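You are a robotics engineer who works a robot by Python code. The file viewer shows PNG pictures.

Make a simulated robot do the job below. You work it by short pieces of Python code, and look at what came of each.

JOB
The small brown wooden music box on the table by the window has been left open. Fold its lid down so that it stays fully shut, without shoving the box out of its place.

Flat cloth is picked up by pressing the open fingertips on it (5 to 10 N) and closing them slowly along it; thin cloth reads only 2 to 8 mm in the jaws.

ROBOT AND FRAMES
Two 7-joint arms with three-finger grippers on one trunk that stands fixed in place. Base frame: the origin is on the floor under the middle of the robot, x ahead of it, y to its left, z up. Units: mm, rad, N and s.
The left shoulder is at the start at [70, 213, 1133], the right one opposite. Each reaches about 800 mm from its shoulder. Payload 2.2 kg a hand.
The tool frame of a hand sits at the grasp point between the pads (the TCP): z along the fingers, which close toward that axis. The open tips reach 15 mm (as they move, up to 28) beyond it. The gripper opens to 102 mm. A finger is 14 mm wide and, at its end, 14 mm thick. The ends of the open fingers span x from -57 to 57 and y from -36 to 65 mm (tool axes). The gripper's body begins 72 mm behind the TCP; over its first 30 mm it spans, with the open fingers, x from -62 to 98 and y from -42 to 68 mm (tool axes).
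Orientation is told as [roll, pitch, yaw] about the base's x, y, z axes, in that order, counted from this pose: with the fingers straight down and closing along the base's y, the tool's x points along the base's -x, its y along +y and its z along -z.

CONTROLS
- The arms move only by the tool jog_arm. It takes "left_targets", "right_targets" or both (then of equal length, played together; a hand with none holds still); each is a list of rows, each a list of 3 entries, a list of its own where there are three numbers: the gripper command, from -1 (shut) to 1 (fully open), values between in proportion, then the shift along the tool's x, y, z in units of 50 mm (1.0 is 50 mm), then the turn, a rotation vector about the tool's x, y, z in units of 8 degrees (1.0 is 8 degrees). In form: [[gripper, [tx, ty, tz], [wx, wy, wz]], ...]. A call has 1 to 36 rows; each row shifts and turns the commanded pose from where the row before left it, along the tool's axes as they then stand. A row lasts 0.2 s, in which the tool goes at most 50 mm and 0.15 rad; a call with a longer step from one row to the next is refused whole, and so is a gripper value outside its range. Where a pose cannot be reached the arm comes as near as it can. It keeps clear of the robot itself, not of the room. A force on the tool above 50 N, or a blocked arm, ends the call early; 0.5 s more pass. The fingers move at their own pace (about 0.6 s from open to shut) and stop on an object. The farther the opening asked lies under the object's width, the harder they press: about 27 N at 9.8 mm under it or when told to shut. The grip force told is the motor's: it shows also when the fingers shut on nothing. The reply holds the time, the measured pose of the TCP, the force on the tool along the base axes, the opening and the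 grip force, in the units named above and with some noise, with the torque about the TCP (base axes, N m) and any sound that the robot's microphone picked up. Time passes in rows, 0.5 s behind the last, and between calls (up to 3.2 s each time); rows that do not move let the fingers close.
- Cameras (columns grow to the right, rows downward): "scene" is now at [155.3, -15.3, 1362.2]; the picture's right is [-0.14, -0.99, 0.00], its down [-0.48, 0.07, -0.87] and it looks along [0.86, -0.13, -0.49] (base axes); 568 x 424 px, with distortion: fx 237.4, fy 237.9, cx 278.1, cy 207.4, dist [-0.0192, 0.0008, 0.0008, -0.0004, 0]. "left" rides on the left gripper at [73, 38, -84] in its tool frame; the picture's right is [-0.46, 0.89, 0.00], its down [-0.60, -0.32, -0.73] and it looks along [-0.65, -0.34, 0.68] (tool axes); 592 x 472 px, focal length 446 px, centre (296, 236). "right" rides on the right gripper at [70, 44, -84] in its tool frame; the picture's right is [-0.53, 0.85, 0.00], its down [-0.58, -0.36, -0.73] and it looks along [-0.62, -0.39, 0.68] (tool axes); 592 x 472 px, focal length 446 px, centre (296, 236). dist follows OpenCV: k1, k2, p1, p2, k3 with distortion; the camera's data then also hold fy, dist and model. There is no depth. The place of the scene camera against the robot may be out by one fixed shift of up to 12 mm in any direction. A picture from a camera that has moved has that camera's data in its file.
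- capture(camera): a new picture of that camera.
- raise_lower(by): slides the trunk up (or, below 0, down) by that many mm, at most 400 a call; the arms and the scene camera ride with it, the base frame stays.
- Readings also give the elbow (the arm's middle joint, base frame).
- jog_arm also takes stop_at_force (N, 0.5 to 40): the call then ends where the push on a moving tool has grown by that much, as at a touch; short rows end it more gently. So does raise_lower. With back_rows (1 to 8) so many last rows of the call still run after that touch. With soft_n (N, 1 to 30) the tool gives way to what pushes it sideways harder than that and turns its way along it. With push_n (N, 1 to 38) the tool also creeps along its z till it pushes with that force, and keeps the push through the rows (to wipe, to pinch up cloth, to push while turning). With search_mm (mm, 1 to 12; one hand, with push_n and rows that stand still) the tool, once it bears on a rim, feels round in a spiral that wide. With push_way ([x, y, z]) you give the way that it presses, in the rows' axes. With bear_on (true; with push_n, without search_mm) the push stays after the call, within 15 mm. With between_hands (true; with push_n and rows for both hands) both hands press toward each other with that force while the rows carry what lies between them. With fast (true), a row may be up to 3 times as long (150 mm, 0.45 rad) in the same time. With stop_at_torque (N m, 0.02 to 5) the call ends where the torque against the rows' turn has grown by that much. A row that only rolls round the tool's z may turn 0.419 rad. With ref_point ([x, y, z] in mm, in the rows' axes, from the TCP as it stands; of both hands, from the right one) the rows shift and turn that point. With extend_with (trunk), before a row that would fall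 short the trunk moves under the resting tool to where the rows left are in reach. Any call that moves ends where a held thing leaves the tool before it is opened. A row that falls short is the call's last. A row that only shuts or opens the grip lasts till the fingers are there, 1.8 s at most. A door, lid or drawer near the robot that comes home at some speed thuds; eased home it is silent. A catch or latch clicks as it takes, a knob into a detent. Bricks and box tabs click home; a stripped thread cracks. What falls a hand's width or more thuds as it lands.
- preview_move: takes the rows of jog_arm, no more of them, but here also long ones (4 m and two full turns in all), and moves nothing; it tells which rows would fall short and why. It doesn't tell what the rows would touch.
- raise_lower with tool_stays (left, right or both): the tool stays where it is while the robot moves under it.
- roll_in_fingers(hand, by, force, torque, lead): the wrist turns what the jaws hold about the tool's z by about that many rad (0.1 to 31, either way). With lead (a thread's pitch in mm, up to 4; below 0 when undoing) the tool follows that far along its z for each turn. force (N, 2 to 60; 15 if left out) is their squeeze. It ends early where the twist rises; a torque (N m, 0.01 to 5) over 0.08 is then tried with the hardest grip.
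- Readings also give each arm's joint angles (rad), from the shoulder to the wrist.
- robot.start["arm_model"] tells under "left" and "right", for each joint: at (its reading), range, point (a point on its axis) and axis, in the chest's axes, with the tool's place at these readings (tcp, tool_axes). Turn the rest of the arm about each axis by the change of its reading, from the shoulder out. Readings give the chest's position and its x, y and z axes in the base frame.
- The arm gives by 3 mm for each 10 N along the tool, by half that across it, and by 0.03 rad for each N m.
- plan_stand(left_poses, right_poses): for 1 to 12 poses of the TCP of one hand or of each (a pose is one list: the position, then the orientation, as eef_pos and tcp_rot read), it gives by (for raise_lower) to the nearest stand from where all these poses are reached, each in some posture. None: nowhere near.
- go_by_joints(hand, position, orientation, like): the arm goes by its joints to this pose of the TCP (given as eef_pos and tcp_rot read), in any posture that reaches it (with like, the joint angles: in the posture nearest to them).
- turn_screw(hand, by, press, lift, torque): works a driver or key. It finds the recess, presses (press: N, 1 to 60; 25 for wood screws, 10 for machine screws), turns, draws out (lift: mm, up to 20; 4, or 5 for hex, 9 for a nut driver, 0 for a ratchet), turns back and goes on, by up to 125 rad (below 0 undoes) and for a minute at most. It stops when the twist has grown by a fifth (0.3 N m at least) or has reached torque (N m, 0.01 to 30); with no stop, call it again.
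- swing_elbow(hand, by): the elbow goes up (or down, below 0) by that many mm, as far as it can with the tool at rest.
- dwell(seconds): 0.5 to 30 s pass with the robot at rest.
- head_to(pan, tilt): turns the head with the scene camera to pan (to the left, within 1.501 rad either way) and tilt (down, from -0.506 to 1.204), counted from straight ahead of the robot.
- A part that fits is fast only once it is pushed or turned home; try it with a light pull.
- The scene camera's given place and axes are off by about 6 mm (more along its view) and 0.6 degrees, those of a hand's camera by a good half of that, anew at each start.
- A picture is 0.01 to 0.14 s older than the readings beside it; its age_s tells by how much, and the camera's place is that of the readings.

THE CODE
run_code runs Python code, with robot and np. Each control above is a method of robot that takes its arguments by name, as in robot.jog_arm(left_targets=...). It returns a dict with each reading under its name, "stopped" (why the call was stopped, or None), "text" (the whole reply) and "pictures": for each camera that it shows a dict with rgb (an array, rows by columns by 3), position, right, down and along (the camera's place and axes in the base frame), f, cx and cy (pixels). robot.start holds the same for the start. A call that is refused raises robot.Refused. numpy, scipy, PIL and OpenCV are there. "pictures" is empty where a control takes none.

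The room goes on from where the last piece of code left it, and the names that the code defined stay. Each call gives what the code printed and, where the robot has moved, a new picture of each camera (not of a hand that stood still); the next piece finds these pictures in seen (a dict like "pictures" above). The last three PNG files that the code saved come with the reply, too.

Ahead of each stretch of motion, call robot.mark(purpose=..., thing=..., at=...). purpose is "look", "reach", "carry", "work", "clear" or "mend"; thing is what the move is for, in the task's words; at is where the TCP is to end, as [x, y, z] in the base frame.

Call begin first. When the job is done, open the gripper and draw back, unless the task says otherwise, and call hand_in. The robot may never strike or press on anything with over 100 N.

Request:
begin()

```text
The code runs in /workdir/runs/start0.
time: 0.0
left_eef_pos: [412.3, 23.5, 1155.1]
left_tcp_rot: [-0.001, -0.001, 0.0]
left_contact_force: [-0.4, 0.9, -0.3]
left_moment: [-0.02, 0.0, -0.02]
left_opening: 100.1
left_grasp_force: 0.1
left_joint angles: [1.997, 0.286, -1.328, 1.538, -1.148, 1.922, -1.763]
left_elbow: [340.8, 272.5, 1260.7]
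right_eef_pos: [438.2, -368.5, 1112.5]
right_tcp_rot: [0.0, 0.0, -0.001]
right_contact_force: [-0.7, 0.0, 0.2]
right_moment: [-0.01, 0.02, -0.01]
right_opening: 99.4
right_grasp_force: 0.2
right_joint angles: [2.014, 1.126, -1.518, 1.613, -1.346, 2.011, -2.597]
right_elbow: [208.9, -473.3, 1200.8]
trunk travel left (down, up): [-670.0, 270.0]
chest position: [-1.0, 0.7, 1132.9]
chest axes: [[1.0, 0.0, 0.0], [0.0, 1.0, 0.0], [0.0, 0.0, 1.0]]
head pan, tilt: [-0.145, 0.508]
at 0 s; pictures: scene, right, left
```

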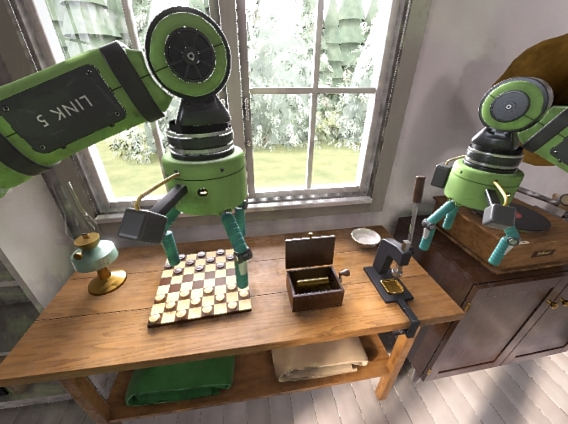

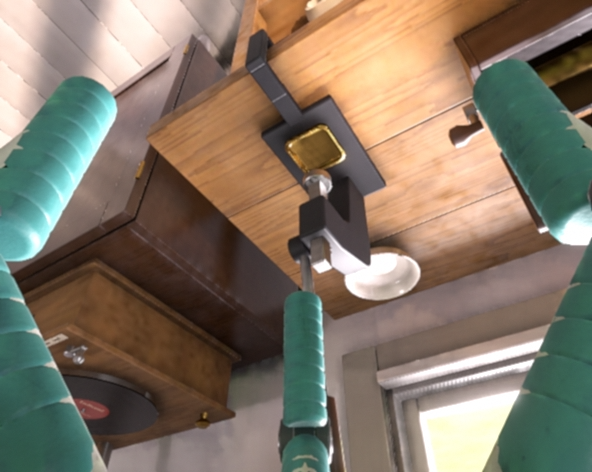

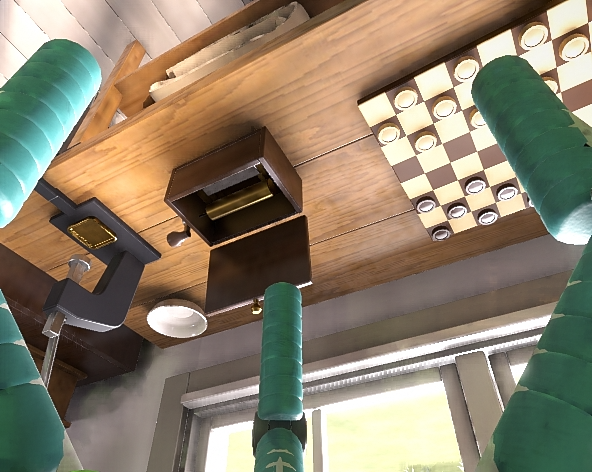

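```python
from PIL import Image
import cv2
P=robot.start['pictures']
for k,p in P.items():
    print(k,{a:(b if a!='rgb' else b.shape) for a,b in p.items()})
def crop(p,box,s,name):
    im=Image.fromarray(p['rgb']).crop(box); im=im.resize((im.width*s,im.height*s),Image.BICUBIC); im.save(name)
crop(P['scene'],(270,220,370,320),10,'a.png')
crop(P['left'],(150,110,330,330),5,'b.png')
crop(P['right'],(420,0,592,250),4,'c.png')
print(robot.start['arm_model'])
```

```text
scene {'position': array([ 155.3,  -15.3, 1362.2]), 'right': array([-0.1439, -0.9896,  0.    ]), 'down': array([-0.4817,  0.07  , -0.8735]), 'along': array([ 0.8644, -0.1257, -0.4868]), 'f': 237.4, 'cx': 278.1, 'cy': 207.4, 'fy': 237.9, 'dist': array([-0.0192,  0.0008,  0.0008, -0.0004,  0.    ]), 'model': 'radial', 'age_s': 0.029, 'rgb': (424, 568, 3)}
right {'position': array([ 368.2, -324.3, 1197.2]), 'right': array([ 5.354e-01,  8.446e-01, -8.000e-04]), 'down': array([ 0.5762, -0.3646,  0.7315]), 'along': array([ 0.6175, -0.3921, -0.6819]), 'f': 446.1, 'cx': 296.0, 'cy': 236.0, 'age_s': 0.05, 'rgb': (472, 592, 3)}
left {'position': array([ 341.8,   62.4, 1238.7]), 'right': array([4.654e-01, 8.851e-01, 6.000e-04]), 'down': array([ 0.6034, -0.3177,  0.7314]), 'along': array([ 0.6475, -0.34  , -0.682 ]), 'f': 446.1, 'cx': 296.0, 'cy': 236.0, 'age_s': 0.052, 'rgb': (472, 592, 3)}
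{'left': {'at': [1.99648, 0.28658, -1.32872, 1.53833, -1.14825, 1.92196, -1.76296], 'range': [[-1.15192, 2.96706], [-0.40143, 2.56563], [-2.56563, 2.56563], [0.03491, 2.51327], [-2.86234, 2.86234], [-2.00713, 2.00713], [-3.00197, 3.00197]], 'point': [[70.0, 146.2, 0.0], [70.0, 213.3, 0.0], [149.1, 238.8, 35.8], [337.8, 271.8, 129.0], [378.8, 198.7, 170.7], [412.7, 24.2, 235.9], [412.7, 24.2, 180.9]], 'axis': [[0.0, -1.0, 0.0], [-0.4129, 0.0, 0.9108], [-0.8736, -0.2827, -0.396], [0.4626, -0.2299, -0.8563], [-0.1794, 0.9216, -0.3443], [0.9816, 0.1911, 0.0001], [-0.0002, 0.0004, 1.0]], 'slides': [False, False, False, False, False, False, False], 'tcp': [412.8, 24.1, 22.4], 'tool_axes': [[-1.0, -0.0002, -0.0002], [-0.0002, 1.0, -0.0004], [0.0002, -0.0004, -1.0]]}, 'right': {'at': [2.01359, 1.12521, -1.51809, 1.61268, -1.3453, 2.00992, -2.59757], 'range': [[-1.15192, 2.96706], [-0.40143, 2.56563], [-2.56563, 2.56563], [0.03491, 2.51327], [-2.86234, 2.86234], [-2.00713, 2.00713], [-3.00197, 3.00197]], 'point': [[70.0, -146.2, 0.0], [70.0, -213.3, 0.0], [105.2, -294.9, 16.7], [210.2, -473.1, 68.1], [291.3, -456.8, 111.9], [438.0, -368.2, 192.4], [438.0, -368.2, 137.4]], 'axis': [[0.0, -1.0, 0.0], [0.4284, 0.0, -0.9036], [0.3894, -0.9024, 0.1846], [-0.4707, -0.0227, 0.882], [0.7747, 0.4678, 0.4255], [-0.5168, 0.8561, -0.0003], [0.0004, -0.0001, -1.0]], 'slides': [False, False, False, False, False, False, False], 'tcp': [438.1, -368.3, -21.1], 'tool_axes': [[-1.0, 0.0009, -0.0004], [0.0009, 1.0, -0.0001], [0.0004, -0.0001, -1.0]]}}
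at 0 s; pictures: a.png, b.png, c.png
```

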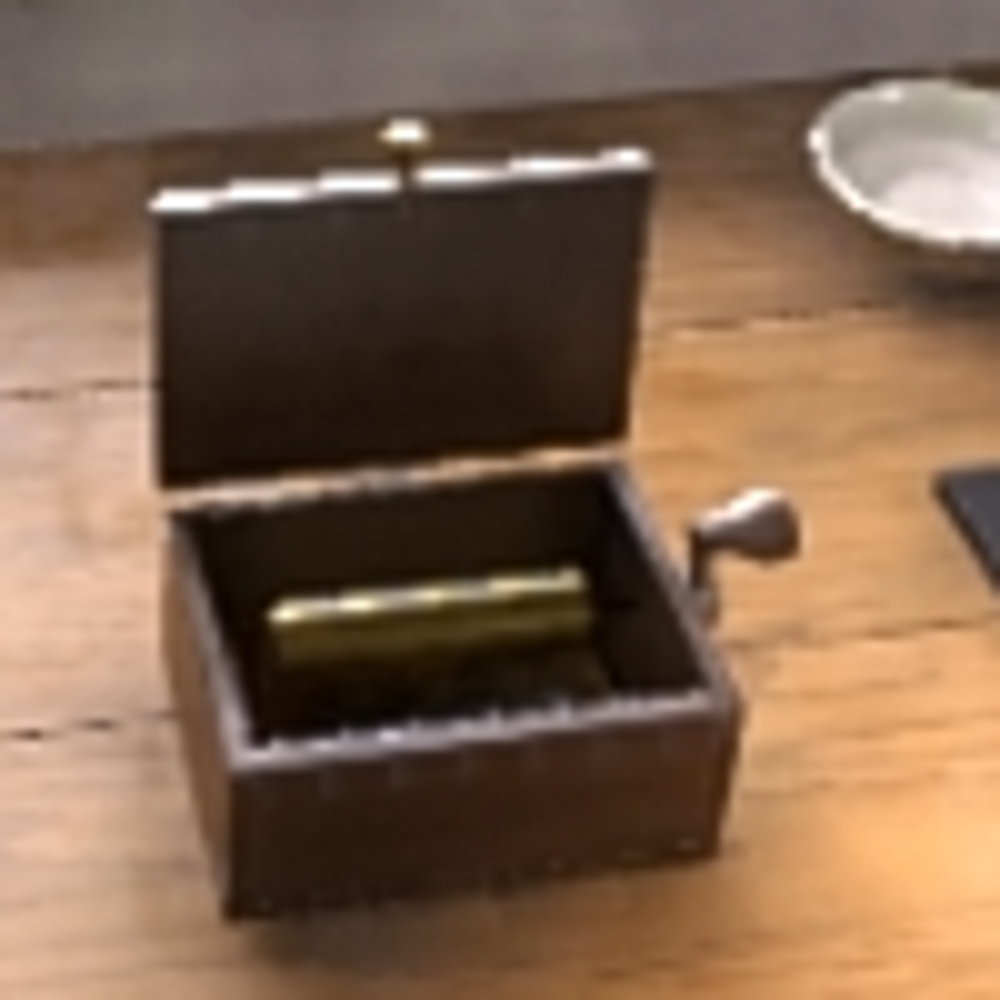

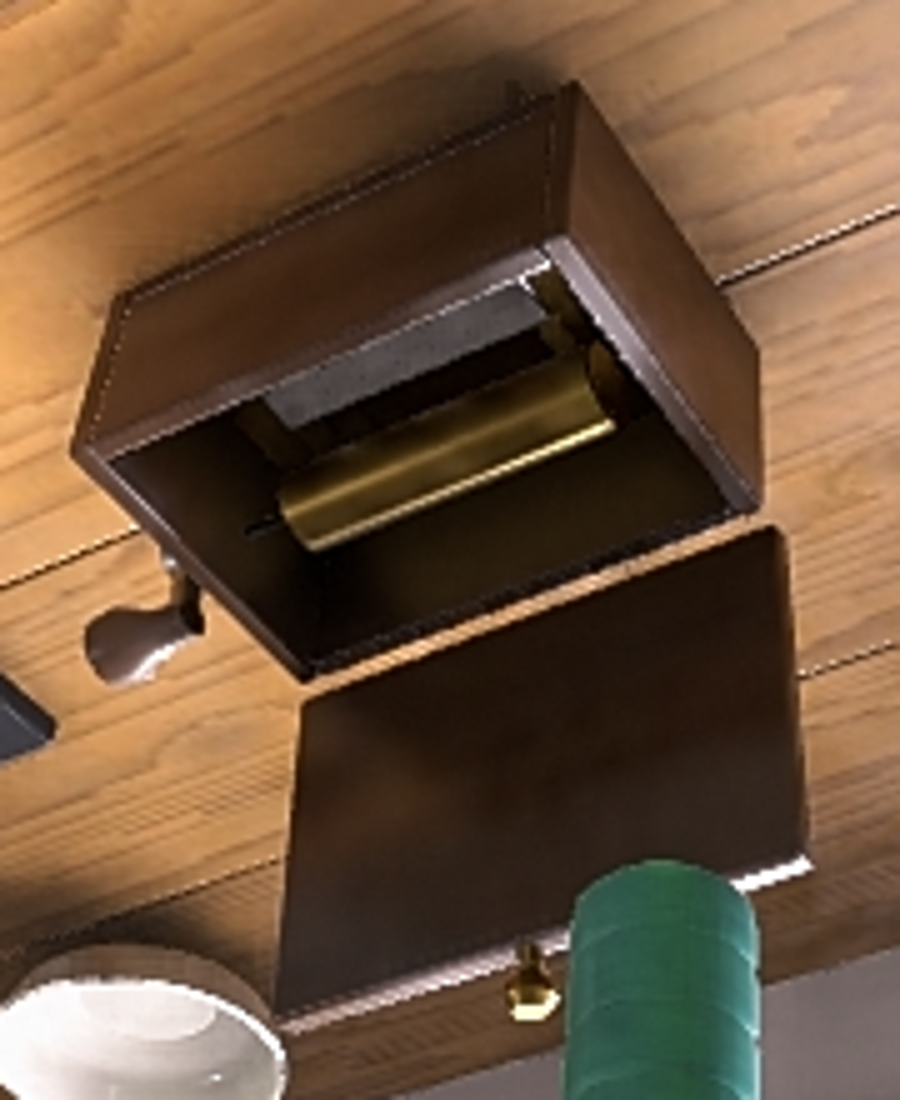

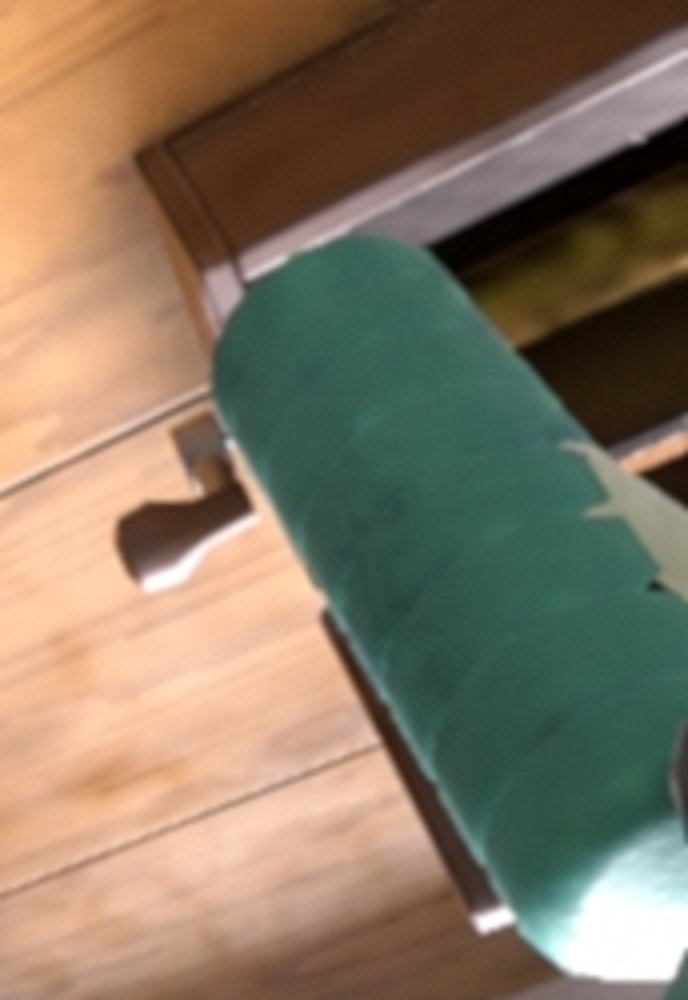

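```python
def ray(p,u,v):
    if 'dist' in p:
        K=np.array([[p['f'],0,p['cx']],[0,p['fy'],p['cy']],[0,0,1]])
        x,y=cv2.undistortPoints(np.array([[[u,v]]],float),K,p['dist'])[0,0]
    else: x,y=(u-p['cx'])/p['f'],(v-p['cy'])/p['f']
    d=p['right']*x+p['down']*y+p['along']; return np.array(p['position']),d/np.linalg.norm(d)
def proj(p,X):
    d=np.array(X,float)-p['position']; x,y,z=d@p['right'],d@p['down'],d@p['along']
    if 'dist' in p:
        K=np.array([[p['f'],0,p['cx']],[0,p['fy'],p['cy']],[0,0,1]])
        return cv2.projectPoints(np.array([[x,y,z]]),np.zeros(3),np.zeros(3),K,p['dist'])[0][0,0]
    return np.array([p['cx']+p['f']*x/z,p['cy']+p['f']*y/z])
def tri(rs):
    A=np.zeros((3,3));b=np.zeros(3)
    for o,d in rs:
        M=np.eye(3)-np.outer(d,d);A+=M;b+=M@o
    X=np.linalg.solve(A,b)
    return X,[np.linalg.norm(np.cross(X-o,d)) for o,d in rs]
S=lambda u,v:ray(P['scene'],270+u/10-.5,220+v/10-.5)
L=lambda u,v:ray(P['left'],150+u/5-.5,110+v/5-.5)
R_=lambda u,v:ray(P['right'],420+u/4-.5,v/4-.5)
pts={'FLt':[S(232,770),L(562,240)],'FRt':[S(742,703),L(72,452)],'BLt':[S(168,515),L(762,508)],'BRt':[S(625,458),L(305,683)],
'FLb':[S(226,918),L(575,80)],'FRb':[S(718,855),L(115,298),R_(137,157)],'LTL':[S(152,207),L(812,862)],'LTR':[S(650,165),L(275,1025),R_(478,925)],
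'LBL':[S(162,492),L(778,525)],'LBR':[S(630,440),L(303,703)],'knob':[S(405,135),L(532,1000)],'crank':[S(765,525),L(115,645),R_(150,545)]}
X={}
for k,v in pts.items():
    X[k],e=tri(v);print(k,X[k].round(1),np.round(e,1))
crop(P['scene'],(200,120,568,380),3,'a.png')
```

```text
FLt [ 607.2 -122.3  815. ] [1.2 1.2]
FRt [ 614.7 -277.8  805.2] [3.3 3.3]
BLt [ 709.  -121.7  813.5] [2.1 2.1]
BRt [ 721.2 -279.6  802.7] [3.9 3.9]
FLb [ 605.6 -121.7  752.4] [2. 2.]
FRb [ 628.  -290.9  719.7] [3.4 5.  2.4]
LTL [ 727.2 -118.4  920.8] [3.2 3.2]
LTR [ 751.4 -291.9  901.2] [4.5 5.6 2.6]
LBL [ 715.9 -120.6  815.7] [3.1 3.1]
LBR [ 724.6 -282.1  807.1] [4. 4.]
knob [ 733.1 -198.4  933.2] [4.8 4.8]
crank [ 692.2 -324.5  793.1] [6.2 6.  2.5]
at 0 s; pictures: a.png
```

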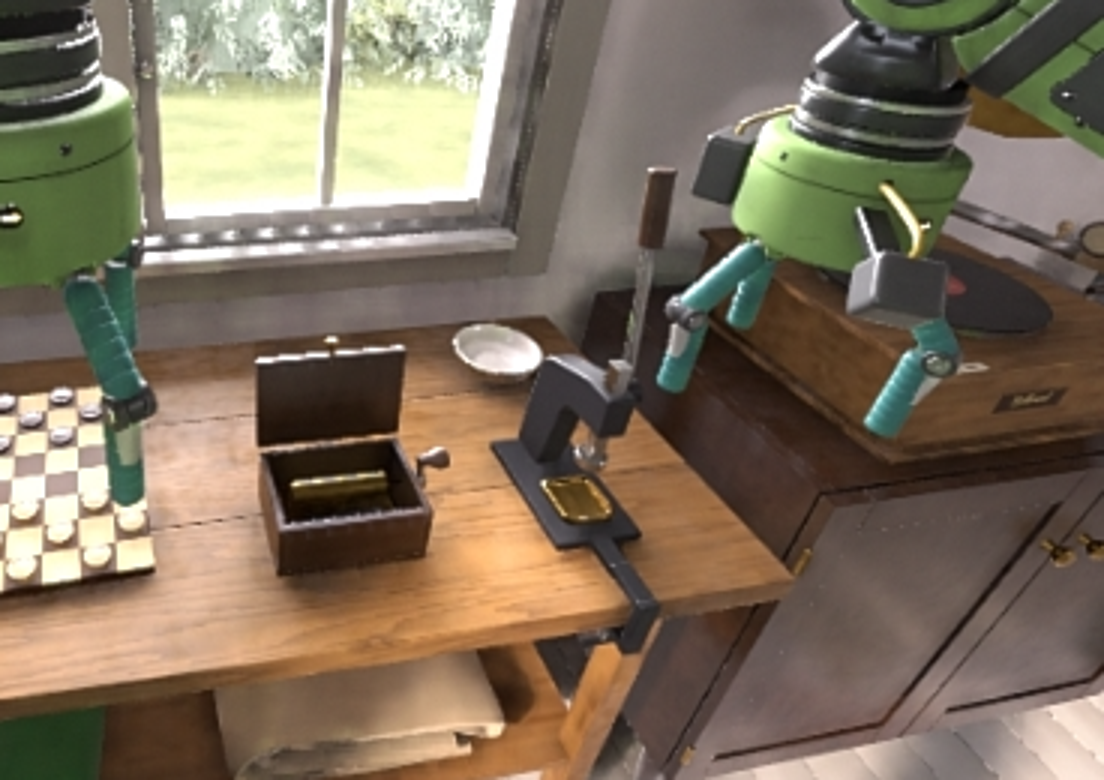

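```python
def avg(cam,n=4):
    ps=[robot.capture(camera=cam)['pictures'][cam] for i in range(n)]
    p=dict(ps[0]); p['rgb']=np.mean([q['rgb'].astype(float) for q in ps],0).round().astype(np.uint8)
    for k in ['position','right','down','along']: p[k]=np.mean([q[k] for q in ps],0)
    return p
P0={c:avg(c) for c in ['scene','left','right']}
for c in P0: print(c,P0[c]['position'],P0[c]['along'])
crop(P0['scene'],(340,210,480,350),8,'a.png')
crop(P0['left'],(20,160,220,360),5,'b.png')
crop(P0['right'],(130,10,430,320),4,'c.png')
```

```text
scene [ 155.3  -15.3 1362.2] [ 0.8644 -0.1257 -0.4868]
left [ 341.8   62.4 1238.7] [ 0.6475 -0.34   -0.682 ]
right [ 368.2 -324.3 1197.2] [ 0.6175 -0.3921 -0.6819]
at 0 s; pictures: a.png, b.png, c.png
```

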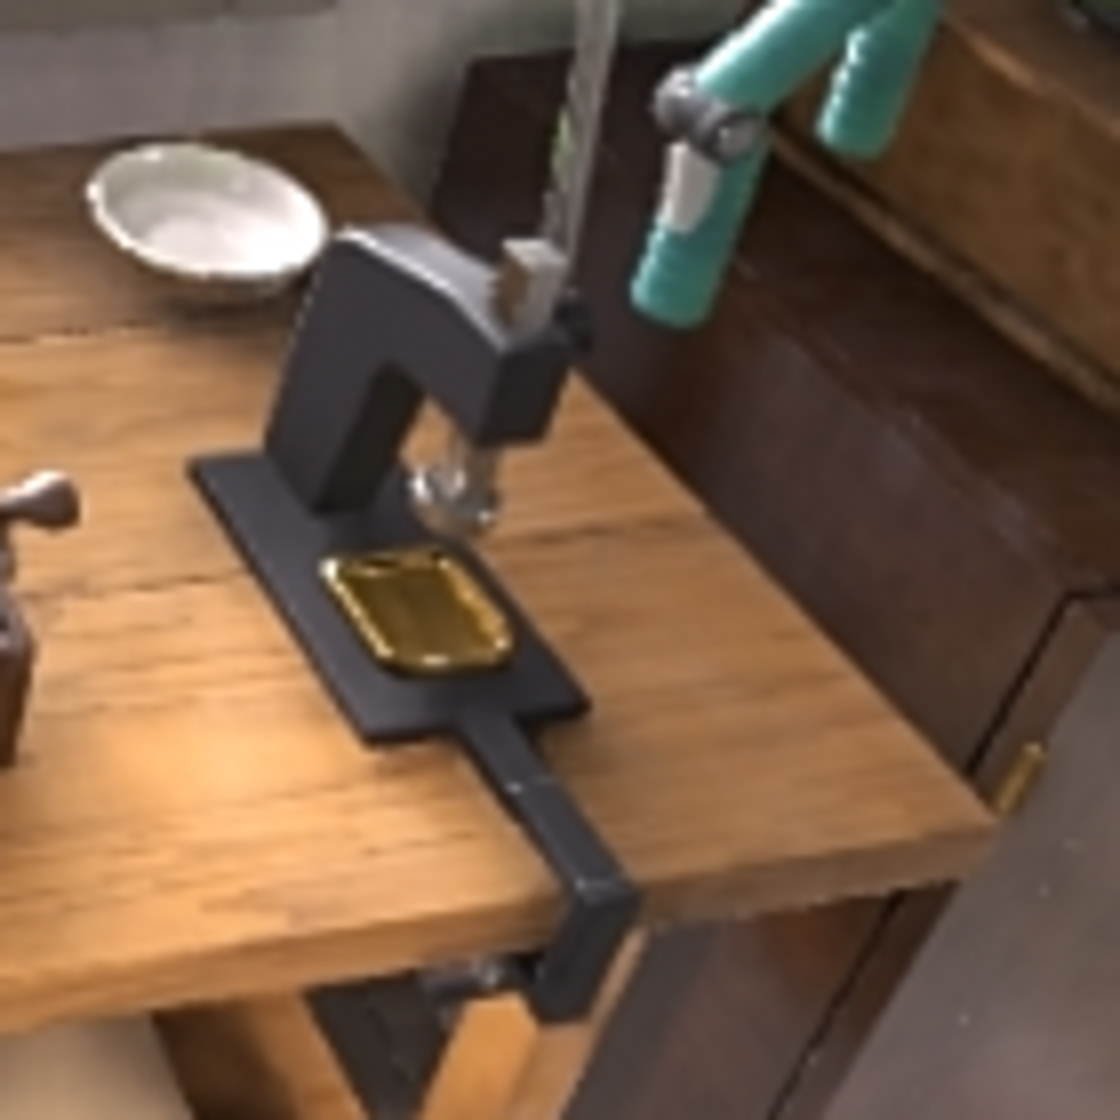

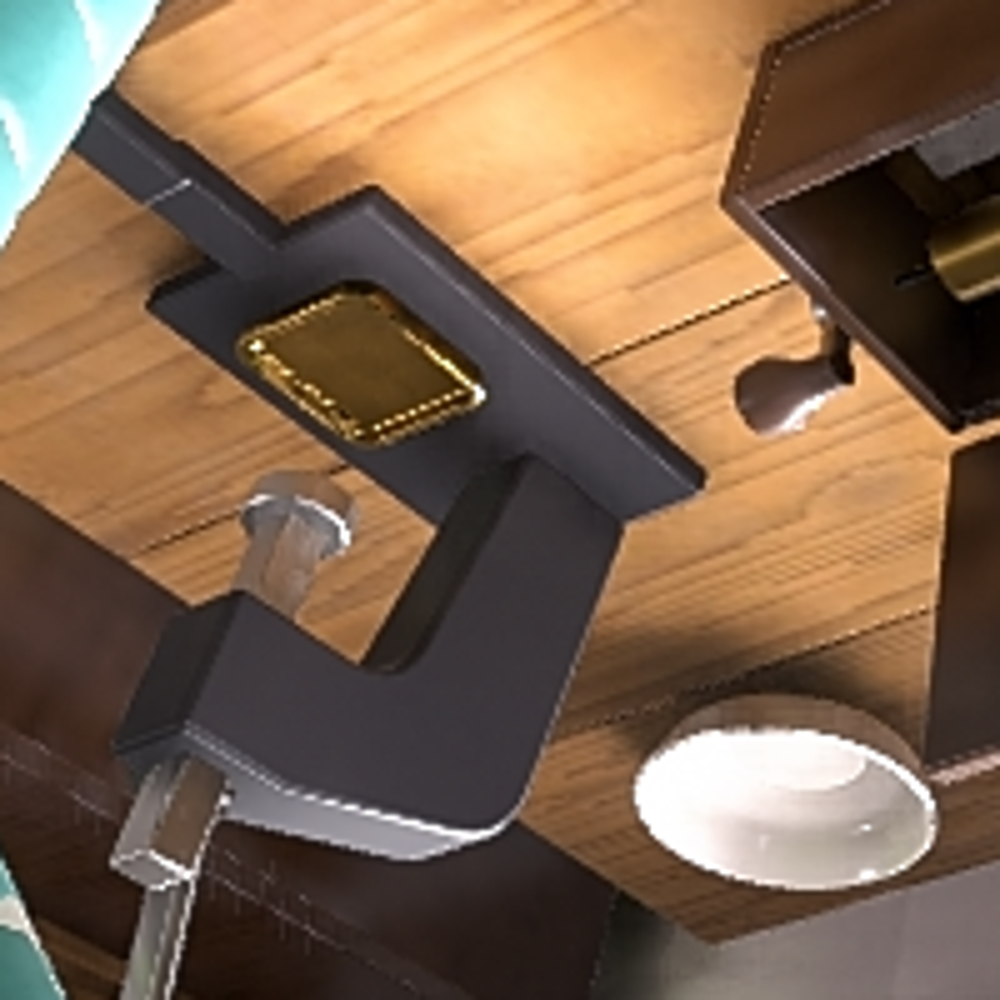

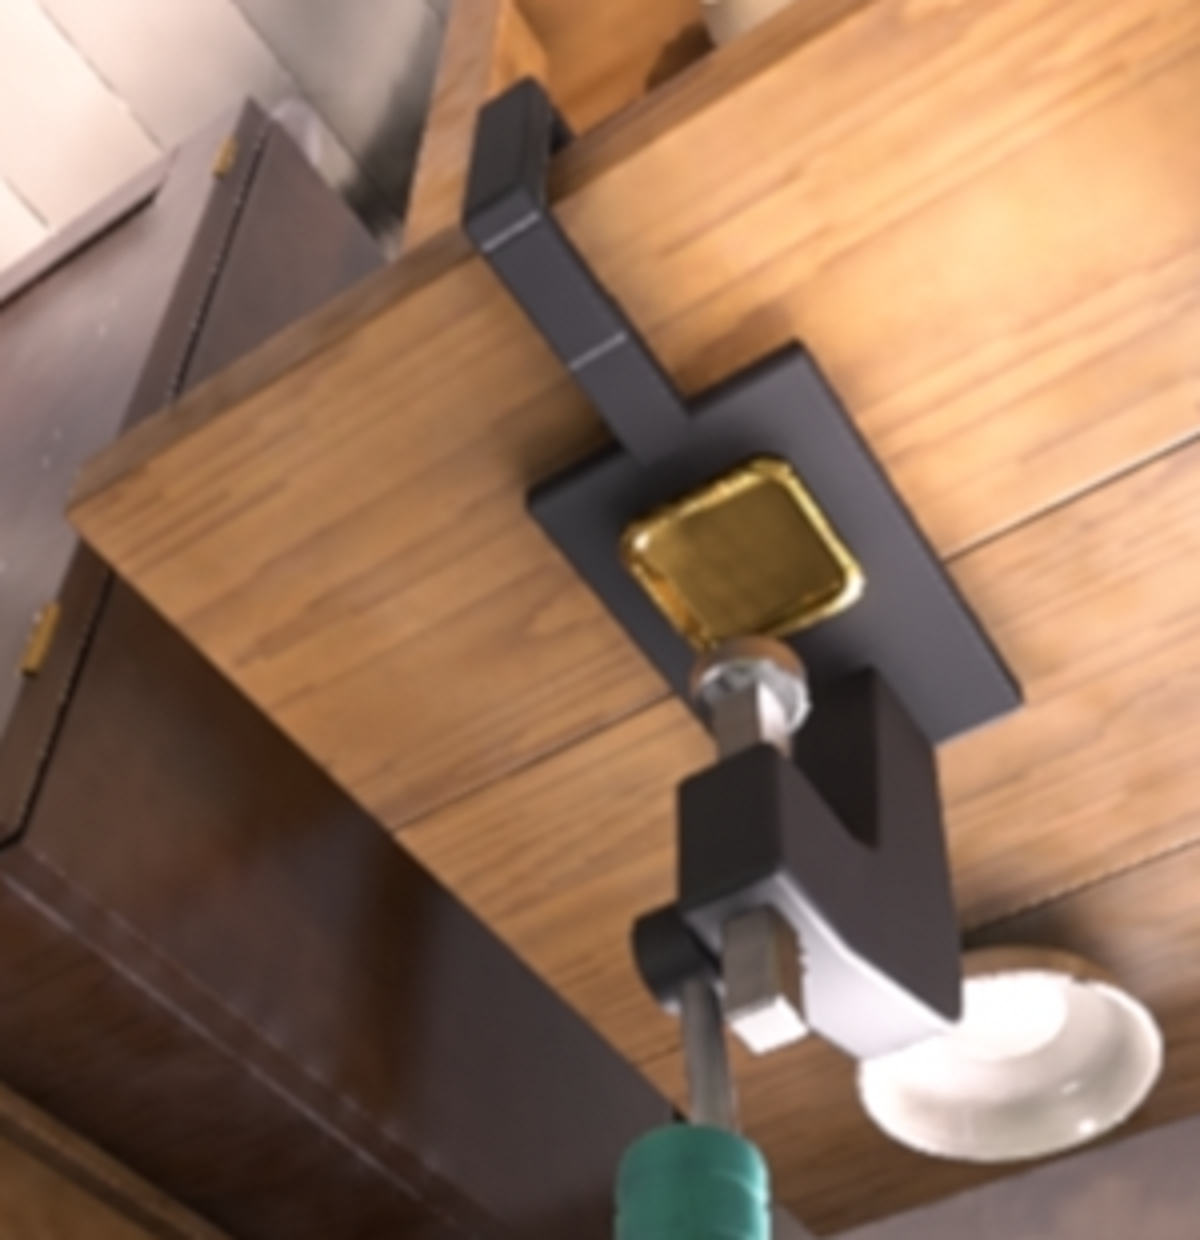

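```python
crop(P0['scene'],(140,240,265,335),9,'a.png')
crop(P0['left'],(345,0,592,250),4,'b.png')
crop(P0['scene'],(270,220,370,320),10,'c.png')
```

```text
at 0 s; pictures: a.png, b.png, c.png
```

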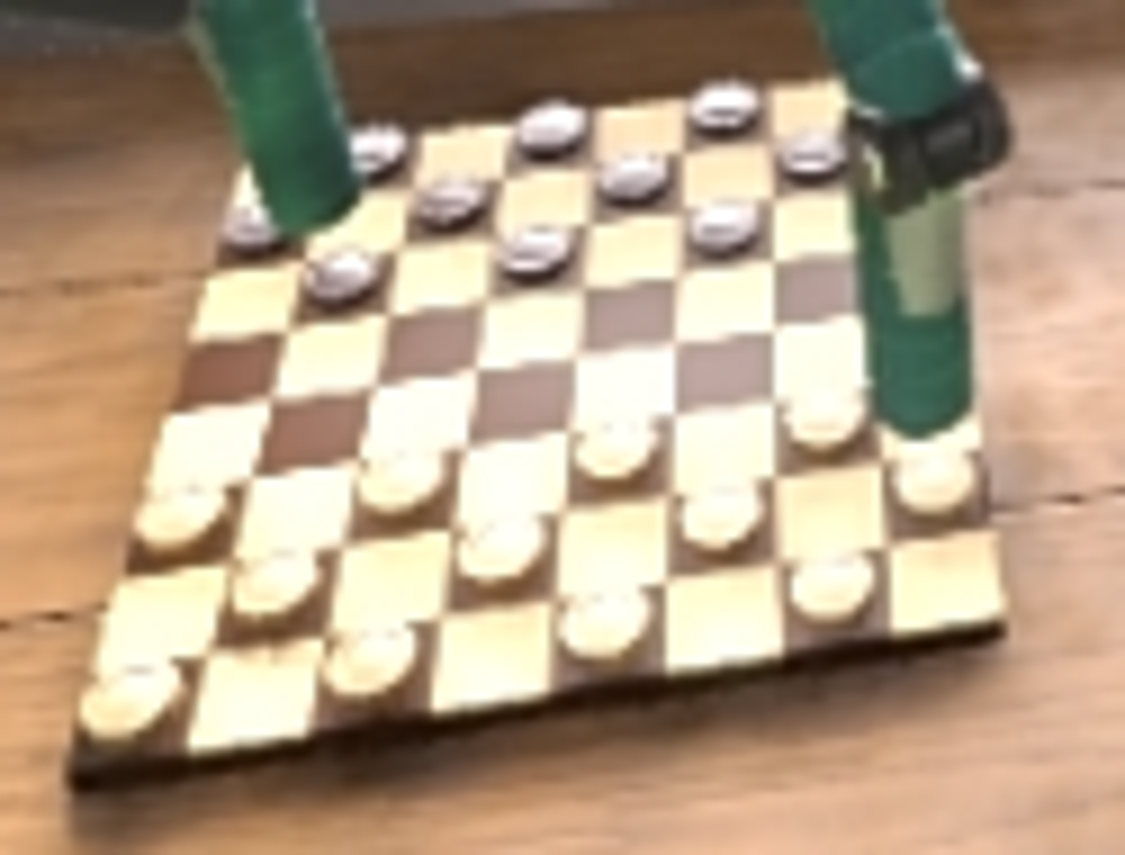

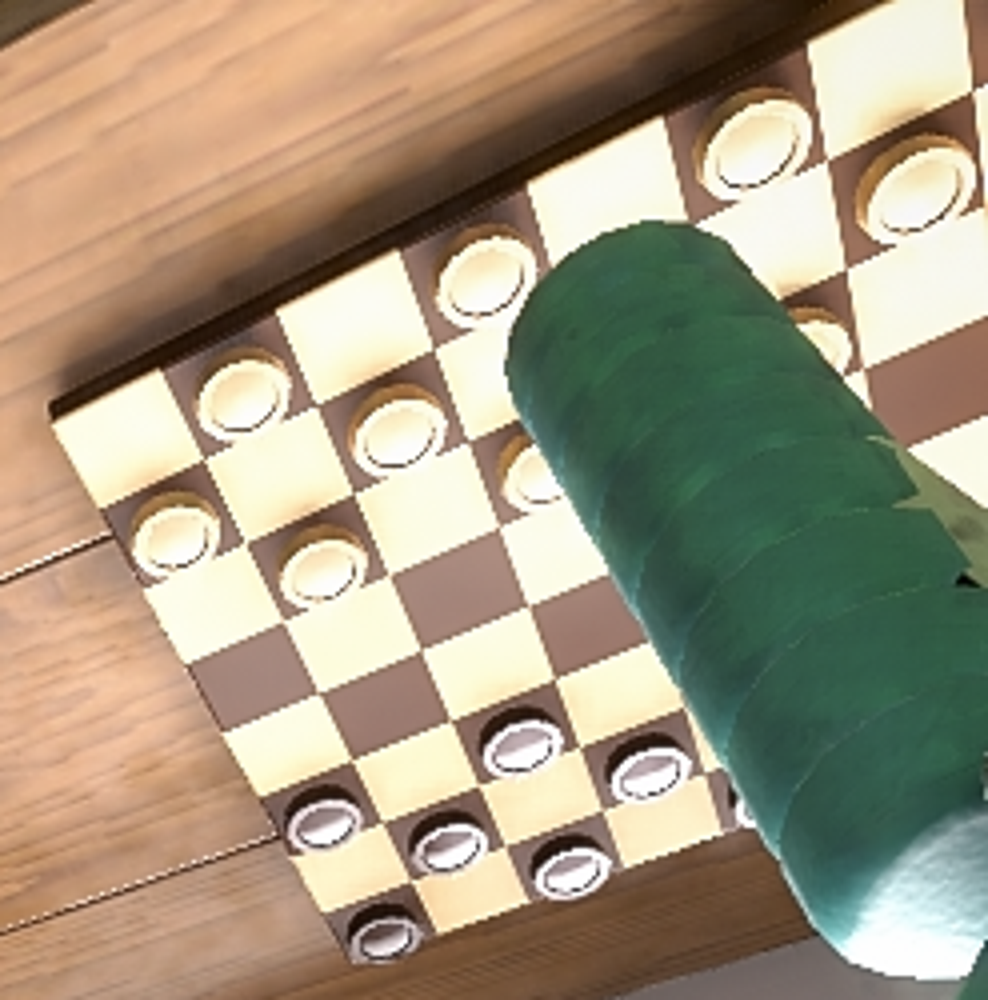

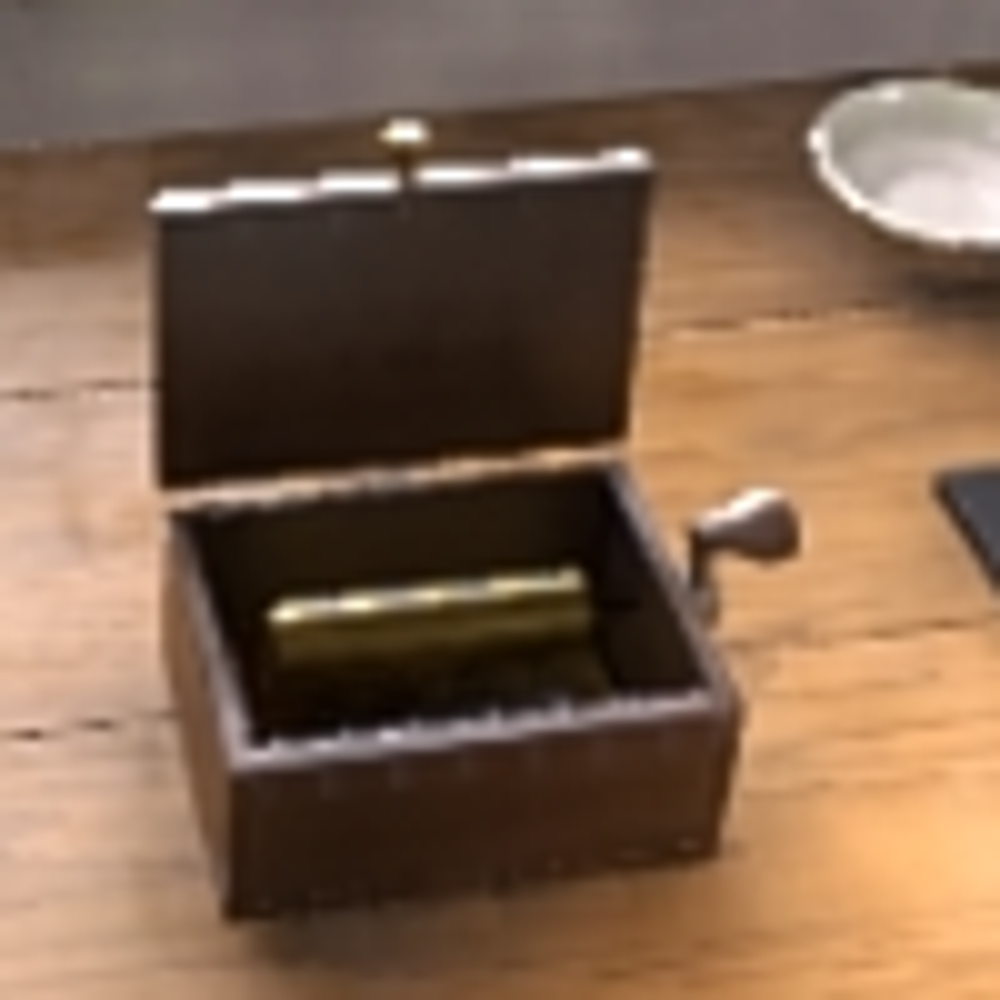

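```python
from scipy.optimize import least_squares
from scipy.spatial.transform import Rotation as Rot
def px(o,s): return lambda u,v:(o[0]+u/s-.5,o[1]+v/s-.5)
s1,l1,r1=px((270,220),10),px((150,110),5),px((420,0),4)
s2,l2,r2=px((340,210),8),px((20,160),5),px((130,10),4)
s3,l3=px((140,240),9),px((345,0),4)
obs=[]
def add(n,**k):
    for c,v in k.items(): obs.append((n,{'s':'scene','l':'left','r':'right'}[c],P0[{'s':'scene','l':'left','r':'right'}[c]],np.array(v)))
add('FLt',s=s1(230,770),l=l1(562,237));add('FRt',s=s1(742,703),l=l1(72,452));add('BLt',s=s1(168,515),l=l1(762,510));add('BRt',s=s1(625,458),l=l1(305,683))
add('FLb',s=s1(226,918),l=l1(575,80));add('FRb',s=s1(718,855),l=l1(115,298),r=r1(137,157))
add('LTL',s=s1(152,212),l=l1(808,857));add('LTR',s=s1(652,168),l=l1(273,1020),r=r1(472,915));add('LBL',s=s1(162,492),l=l1(776,525));add('LBR',s=s1(630,440),l=l1(303,703),r=r1(322,612))
add('knob',s=s1(405,137),l=l1(532,998));add('crank',s=s1(770,525),l=l1(118,645),r=r1(150,545))
add('p1',s=s2(365,735),l=l2(368,203),r=r2(800,355));add('p2',s=s2(590,703),l=l2(147,305),r=r2(528,505));add('p3',s=s2(190,462),l=l2(700,490),r=r2(1022,705))
add('t1',s=s2(1000,828),r=r2(68,515));add('t2',s=s2(335,122),l=l2(712,945),r=r2(820,1236))
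add('f1',s=s2(530,250),l=l2(150,868),r=r2(770,1025));add('f2',s=s2(316,513),l=l2(532,455),r=r2(875,668));add('f3',s=s2(476,447),l=l2(243,592),r=r2(775,745))
add('f4',s=s2(208,208),l=l2(786,808),r=r2(1012,1066));add('f5',s=s2(510,790),l=l2(192,180),r=r2(625,336))
for ij,uv in {(0,0):(1003,620),(1,0):(893,636),(2,0):(783,652),(3,0):(667,672),(4,0):(550,692),(5,0):(432,712),(6,0):(311,735),(7,0):(188,755),(2,3):(774,402),(3,3):(675,416),(2,4):(774,330),(3,4):(676,345),(2,5):(772,262),(3,5):(676,276),(4,4):(577,360),(2,8):(770,88),(3,8):(680,102)}.items(): add(ij,s=s3(*uv))
for ij,uv in {(0,0):(52,423),(1,0):(160,368),(2,0):(276,313),(3,0):(398,250),(4,0):(527,187),(5,0):(665,117),(6,0):(808,44),(2,3):(391,576),(3,3):(500,530),(2,4):(422,650),(3,4):(529,607),(2,5):(453,720),(3,5):(555,680),(0,3):(188,664),(0,4):(224,733),(2,8):(530,900),(3,8):(622,867)}.items(): add(ij,l=l3(*uv))
free=['knob','crank','f1','f2','f3','f4','f5']
init={'scene':np.zeros(6),'left':np.zeros(6),'right':np.zeros(6),'box':np.array([710,-195,0,150,105,812.,745]),'lid':np.array([5,5,20,108.]),'chk':np.array([600,0,0,35,755.]),
'p':np.array([580,-430,580,-520,720,-430,755.]),'t':np.array([500,-640,950,-640.])}
for n in free: init[n]=tri([ray(p,*uv) for m,c,p,uv in obs if m==n])[0]
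def unpack(x):
    o={};i=0
    for k,v in init.items(): o[k]=x[i:i+len(v)];i+=len(v)
    return o
def adj(p,e):
    M=np.array([p['right'],p['down'],p['along']]).T; M2=M@Rot.from_rotvec(e[3:]).as_matrix(); q=dict(p)
    q['position']=p['position']+M@e[:3]; q['right'],q['down'],q['along']=M2.T; return q
def model(o):
    bx,by,yaw,W,D,zt,zb=o['box'];a=np.array([np.cos(yaw),np.sin(yaw),0]);b=np.array([-np.sin(yaw),np.cos(yaw),0]);c=np.array([bx,by,zt]);z=np.array([0,0,1.])
    l=o['lid'];m={}
    for s,sg in (('L',1),('R',-1)):
        e=c+sg*W/2*b
        m['B'+s+'t']=e;m['F'+s+'t']=e-D*a;m['F'+s+'b']=e-D*a+(zb-zt)*z;m['LB'+s]=e+l[0]*a+l[1]*z;m['LT'+s]=e+l[2]*a+l[3]*z
    for n in free:m[n]=o[n]
    for i in range(3):m['p%d'%(i+1)]=np.r_[o['p'][2*i:2*i+2],o['p'][6]]
    for i in range(2):m['t%d'%(i+1)]=np.r_[o['t'][2*i:2*i+2],zb]
    x,y,w,s,zc=o['chk']
    for i in range(9):
        for j in range(9): m[(i,j)]=np.array([x+s*(j*np.cos(w)-i*np.sin(w)),y+s*(j*np.sin(w)+i*np.cos(w)),zc])
    return m
def res(x):
    o=unpack(x);m=model(o);r=[]
    for n,c,p,uv in obs: r+=list((proj(adj(p,o[c]),m[n])-uv)/0.5)
    for c,sp,sa in (('scene',6,.007),('left',2,.004),('right',2,.004)): r+=list(o[c][:3]/sp)+list(o[c][3:]/sa)
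    return np.array(r)
sol=least_squares(res,np.concatenate(list(init.values())),x_scale='jac',loss='soft_l1')
o=unpack(sol.x);sd=unpack(np.sqrt(np.diag(np.linalg.inv(sol.jac.T@sol.jac))))
np.set_printoptions(suppress=True,precision=3,linewidth=150)
for k in o:print(k,o[k],sd[k])
print(np.sqrt(np.mean(sol.fun**2)))
for i,(n,c,p,uv) in enumerate(obs):
    if np.abs(sol.fun[2*i:2*i+2]).max()>1.5: print(n,c,sol.fun[2*i:2*i+2]*.5)
```

```text
scene [ 3.925  3.213  6.058 -0.001  0.003 -0.   ] [3.183 3.011 2.958 0.004 0.004 0.003]
left [ 1.19   0.845  0.065 -0.007  0.002 -0.   ] [2.296 1.794 1.716 0.003 0.003 0.003]
right [-0.924 -0.647 -0.664 -0.003 -0.001 -0.002] [2.137 1.766 1.868 0.003 0.003 0.003]
box [ 740.615 -214.116    0.002  160.579  109.179  784.066  715.766] [4.49  2.359 0.005 1.607 1.455 4.562 5.273]
lid [  2.384   5.507  12.509 114.609] [1.688 1.615 1.993 1.889]
chk [653.73   -9.336   0.056  37.816 727.719] [4.931 2.505 0.003 0.53  7.339]
p [ 617.647 -438.301  617.325 -536.182  775.518 -438.804  724.994] [3.609 3.777 3.703 4.672 5.092 3.96  5.344]
t [ 546.345 -667.344 1049.629 -667.521] [3.235 5.918 8.187 6.566]
knob [ 756.194 -211.59   915.475] [7.047 4.222 5.547]
crank [ 695.713 -328.28   789.915] [4.042 2.925 4.547]
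f1 [ 664.046 -483.766  924.626] [3.884 3.914 3.515]
f2 [ 728.431 -472.329  731.527] [4.762 4.27  5.511]
f3 [ 649.705 -470.922  844.619] [3.81  3.91  4.244]
f4 [ 925.374 -514.095  753.619] [7.087 5.054 5.601]
f5 [ 584.965 -478.378  725.416] [3.425 4.122 5.48 ]
0.7882134322421727
FLt left [ 1.   -0.38]
FLb left [0.823 0.246]
FRb right [-1.074  0.332]
LTL scene [ 1.327 -0.087]
LTL left [-3.215 -0.069]
LBL left [-1.536  0.63 ]
at 0 s; pictures: none, as the robot has not moved
```

```python
def cropg(p,box,s,name,g=.55):
    a=(255*(p['rgb']/255.)**g).astype(np.uint8)
    im=Image.fromarray(a).crop(box); im.resize((im.width*s,im.height*s),Image.BICUBIC).save(name)
cropg(P0['left'],(195,195,325,325),9,'a.png')
R0=np.diag([-1.,1,-1])
def Rrpy(r): return Rot.from_euler('xyz',r).as_matrix()@R0
def rpy(R): return Rot.from_matrix(R@R0.T).as_euler('xyz')
def Rphi(ph): return Rot.from_euler('y',-ph,degrees=True).as_matrix()@Rot.from_euler('z',-30,degrees=True).as_matrix()@R0
gcmd=lambda op:float(np.clip(op/51-1,-1,1))
def rows_from(p,R,way):
    rows=[]
    for q,Q,op in way:
        rows.append([gcmd(op),list(map(float,R.T@(q-p)/50)),list(map(float,Rot.from_matrix(R.T@Q).as_rotvec()/np.radians(8)))]);p,R=q,Q
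    return rows
def line(p,R,op,q,Q,oq,n,ease=True):
    w=Rot.from_matrix(R.T@Q).as_rotvec();out=[]
    for i in range(1,n+1):
        t=i/n;s=(0.5*t+0.5*(3*t*t-2*t**3)) if ease else t
        out.append((p+(q-p)*s,R@Rot.from_rotvec(w*s).as_matrix(),op+(oq-op)*s))
    return out
dv=lambda ph:np.array([np.sin(np.radians(ph)),0,-np.cos(np.radians(ph))])
fv=lambda ph:np.array([np.cos(np.radians(ph)),0,np.sin(np.radians(ph))])
p0=np.array(robot.start['right_eef_pos']);Rs=Rrpy(robot.start['right_tcp_rot'])
corner=np.array([761,-213,898.])
for ph in (30,33,36,40):
    hook=corner-8*dv(ph)-7*fv(ph);pre=hook-85*dv(ph)
    w=line(p0,Rs,102,pre,Rphi(ph),68,11)+line(pre,Rphi(ph),68,hook,Rphi(ph),68,4)+line(hook,Rphi(ph),68,np.array([650,-213,880.]),Rphi(42),40,4)+line(np.array([650,-213,880.]),Rphi(42),40,np.array([615,-213,800.]),Rphi(52),40,4)
    print(ph,pre,hook,robot.preview_move(right_targets=rows_from(p0,Rs,w))['text'])
```

```text
30 [ 708.438 -213.     975.04 ] [ 750.938 -213.     901.428] right hand would fall short: row 23 (row 23: joint 5 at its end (1 is at the shoulder); short by 9.0 mm and 0.017 rad; another posture of the arm reaches the last pose; with extend_with the robot looks for a place from which the rows are in reach)
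33 [ 704.478 -213.     972.184] [ 750.772 -213.     900.897] right hand would fall short: row 23 (row 23: joint 5 at its end (1 is at the shoulder); short by 9.0 mm and 0.017 rad; another posture of the arm reaches the last pose; with extend_with the robot looks for a place from which the rows are in reach)
36 [ 700.673 -213.     969.124] [ 750.635 -213.     900.358] right hand would fall short: row 23 (row 23: joint 5 at its end (1 is at the shoulder); short by 9.0 mm and 0.017 rad; another posture of the arm reaches the last pose; with extend_with the robot looks for a place from which the rows are in reach)
40 [ 695.858 -213.     964.743] [ 750.495 -213.     899.629] right hand would fall short: row 23 (row 23: joint 5 at its end (1 is at the shoulder); short by 9.0 mm and 0.017 rad; another posture of the arm reaches the last pose; with extend_with the robot looks for a place from which the rows are in reach)
at 0 s; pictures: scene, a.png
```

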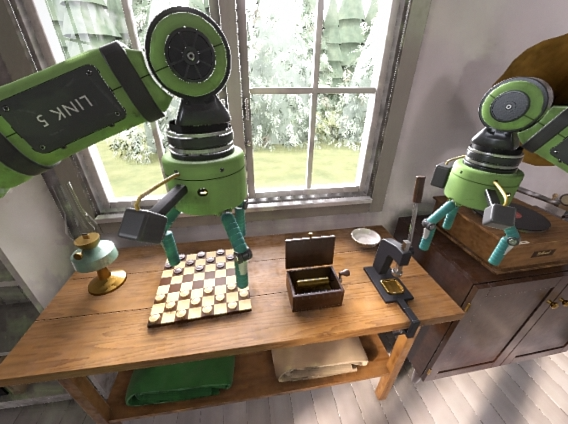

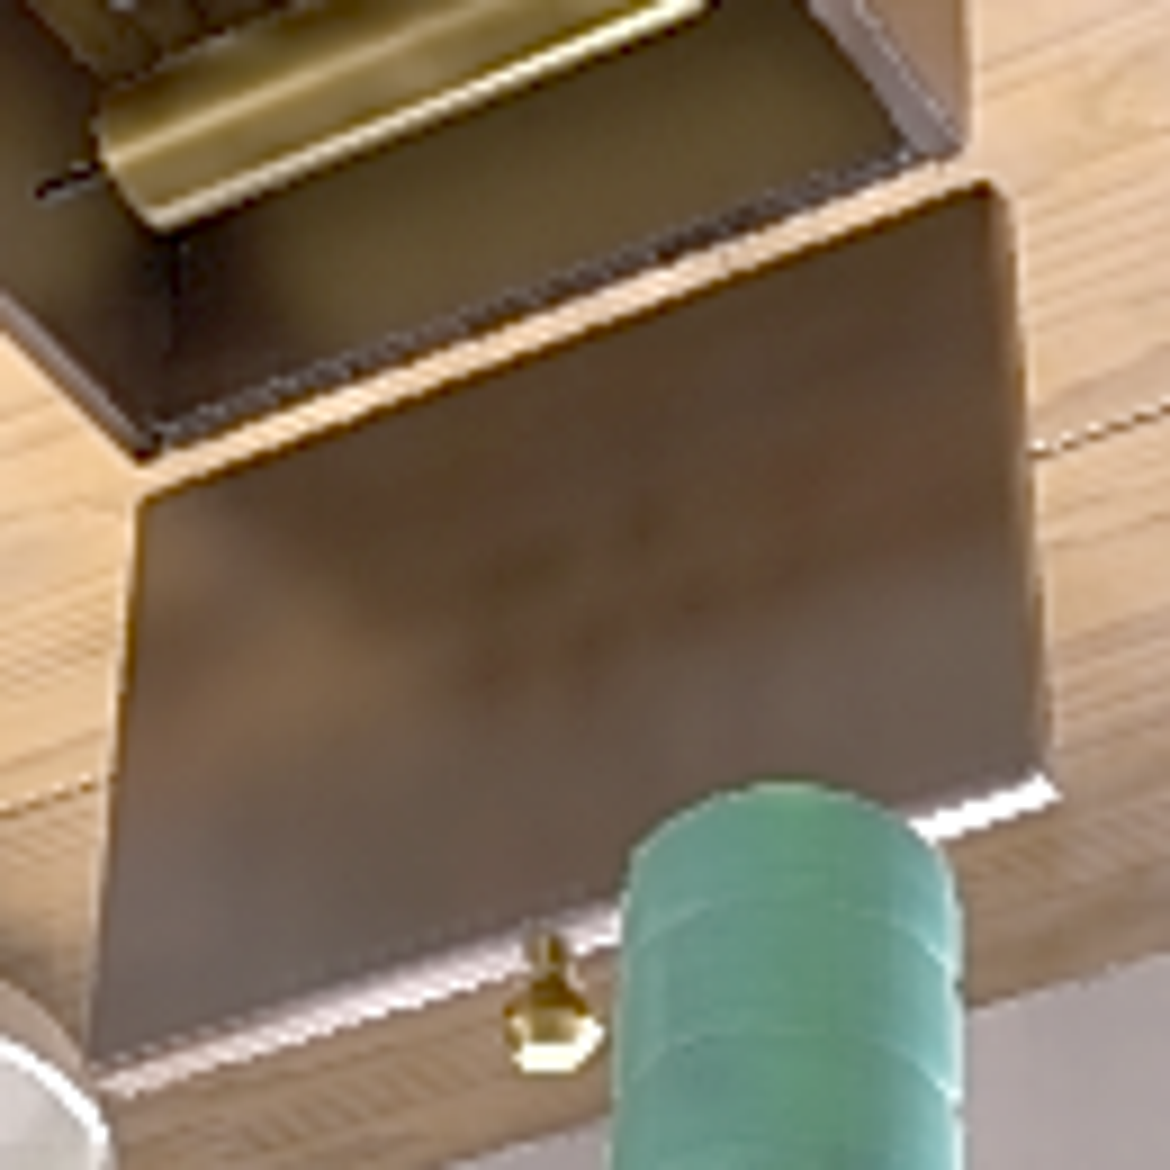

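```python
am=robot.start['arm_model']['right']
def fk(q):
    R=np.eye(3);t=np.zeros(3);pts=[]
    for i in range(7):
        a=np.array(am['axis'][i]);a/=np.linalg.norm(a);p=np.array(am['point'][i]);pts.append(R@p+t)
        Ri=Rot.from_rotvec(a*(q[i]-am['at'][i])).as_matrix();t=t+R@(p-Ri@p);R=R@Ri
    return R@np.array(am['tcp'])+t,R@np.array(am['tool_axes']).T,pts
rg=np.array(am['range'])
def ik(q0,p,R,ch):
    def f(q):
        a,B,_=fk(q);return np.r_[(a+ch-p),200*Rot.from_matrix(R.T@B).as_rotvec(),2*(q-q0)]
    s=least_squares(f,np.clip(q0,rg[:,0]+1e-3,rg[:,1]-1e-3),bounds=(rg[:,0],rg[:,1]));return s.x,np.linalg.norm(s.fun[:6])
ph=33;hook=corner-8*dv(ph)-7*fv(ph);pre=hook-85*dv(ph)
for dz in (0,-80,-140):
  for pe in (45,52):
    q=np.array(am['at']);ch=np.array([-1,.7,1133+dz])
    w=line(p0+[0,0,dz],Rs,102,pre,Rphi(ph),68,11)+line(pre,Rphi(ph),68,hook,Rphi(ph),68,4)+line(hook,Rphi(ph),68,np.array([650,-213,880.]),Rphi(42),40,4)+line(np.array([650,-213,880.]),Rphi(42),40,np.array([615,-213,800.]),Rphi(pe),40,4)
    print(dz,pe)
    for i,(p,R,_) in enumerate(w):
        q,e=ik(q,p,R,ch)
        if i in (10,14,18,22):print('  ',i,q.round(2),round(e,1),(fk(q)[2][3]+ch).round())
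```

```text
0 45
   10 [ 1.63  0.55 -1.61  1.14 -1.87  1.11 -1.94] 0.0 [ 341. -345. 1147.]
   14 [ 1.48  0.31 -1.59  0.65 -1.81  0.94 -2.19] 0.0 [ 364. -278. 1106.]
   18 [ 1.42  0.75 -1.66  1.59 -2.35  0.96 -1.5 ] 0.0 [ 305. -398. 1094.]
   22 [ 1.22  0.79 -1.69  1.66 -2.68  0.89 -1.26] 0.0 [ 287. -406. 1050.]
0 52
   10 [ 1.63  0.55 -1.61  1.14 -1.87  1.11 -1.94] 0.0 [ 341. -345. 1147.]
   14 [ 1.48  0.31 -1.59  0.65 -1.81  0.94 -2.19] 0.0 [ 364. -278. 1106.]
   18 [ 1.42  0.75 -1.66  1.59 -2.35  0.96 -1.5 ] 0.0 [ 305. -398. 1094.]
   22 [ 1.26  0.79 -1.8   1.68 -2.86  0.87 -1.06] 5.3 [ 288. -407. 1056.]
-80 45
   10 [ 1.76  0.51 -1.58  1.07 -1.78  1.24 -2.03] 0.0 [ 341. -336. 1105.]
   14 [ 1.62  0.33 -1.57  0.68 -1.77  1.08 -2.22] 0.0 [ 364. -282. 1067.]
   18 [ 1.59  0.78 -1.64  1.64 -2.18  1.07 -1.58] 0.0 [ 304. -404. 1055.]
   22 [ 1.41  0.85 -1.7   1.79 -2.49  1.   -1.34] 0.0 [ 287. -420. 1015.]
-80 52
   10 [ 1.76  0.51 -1.58  1.07 -1.78  1.24 -2.03] 0.0 [ 341. -336. 1105.]
   14 [ 1.62  0.33 -1.57  0.68 -1.77  1.08 -2.22] 0.0 [ 364. -282. 1067.]
   18 [ 1.59  0.78 -1.64  1.64 -2.18  1.07 -1.58] 0.0 [ 304. -404. 1055.]
   22 [ 1.35  0.87 -1.68  1.84 -2.72  0.98 -1.21] 0.0 [ 279. -425. 1002.]
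-140 45
   10 [ 1.86  0.45 -1.55  0.94 -1.72  1.33 -2.11] 0.0 [ 341. -319. 1074.]
   14 [ 1.72  0.28 -1.55  0.58 -1.72  1.17 -2.29] 0.0 [ 363. -268. 1037.]
   18 [ 1.71  0.78 -1.62  1.63 -2.05  1.15 -1.65] 0.0 [ 302. -403. 1024.]
   22 [ 1.55  0.87 -1.69  1.84 -2.35  1.07 -1.41] 0.0 [ 285. -425.  986.]
-140 52
   10 [ 1.86  0.45 -1.55  0.94 -1.72  1.33 -2.11] 0.0 [ 341. -319. 1074.]
   14 [ 1.72  0.28 -1.55  0.58 -1.72  1.17 -2.29] 0.0 [ 363. -268. 1037.]
   18 [ 1.71  0.78 -1.62  1.63 -2.05  1.15 -1.65] 0.0 [ 302. -403. 1024.]
   22 [ 1.5   0.9  -1.68  1.91 -2.55  1.05 -1.29] 0.0 [ 277. -432.  974.]
at 0 s; pictures: none, as the robot has not moved
```

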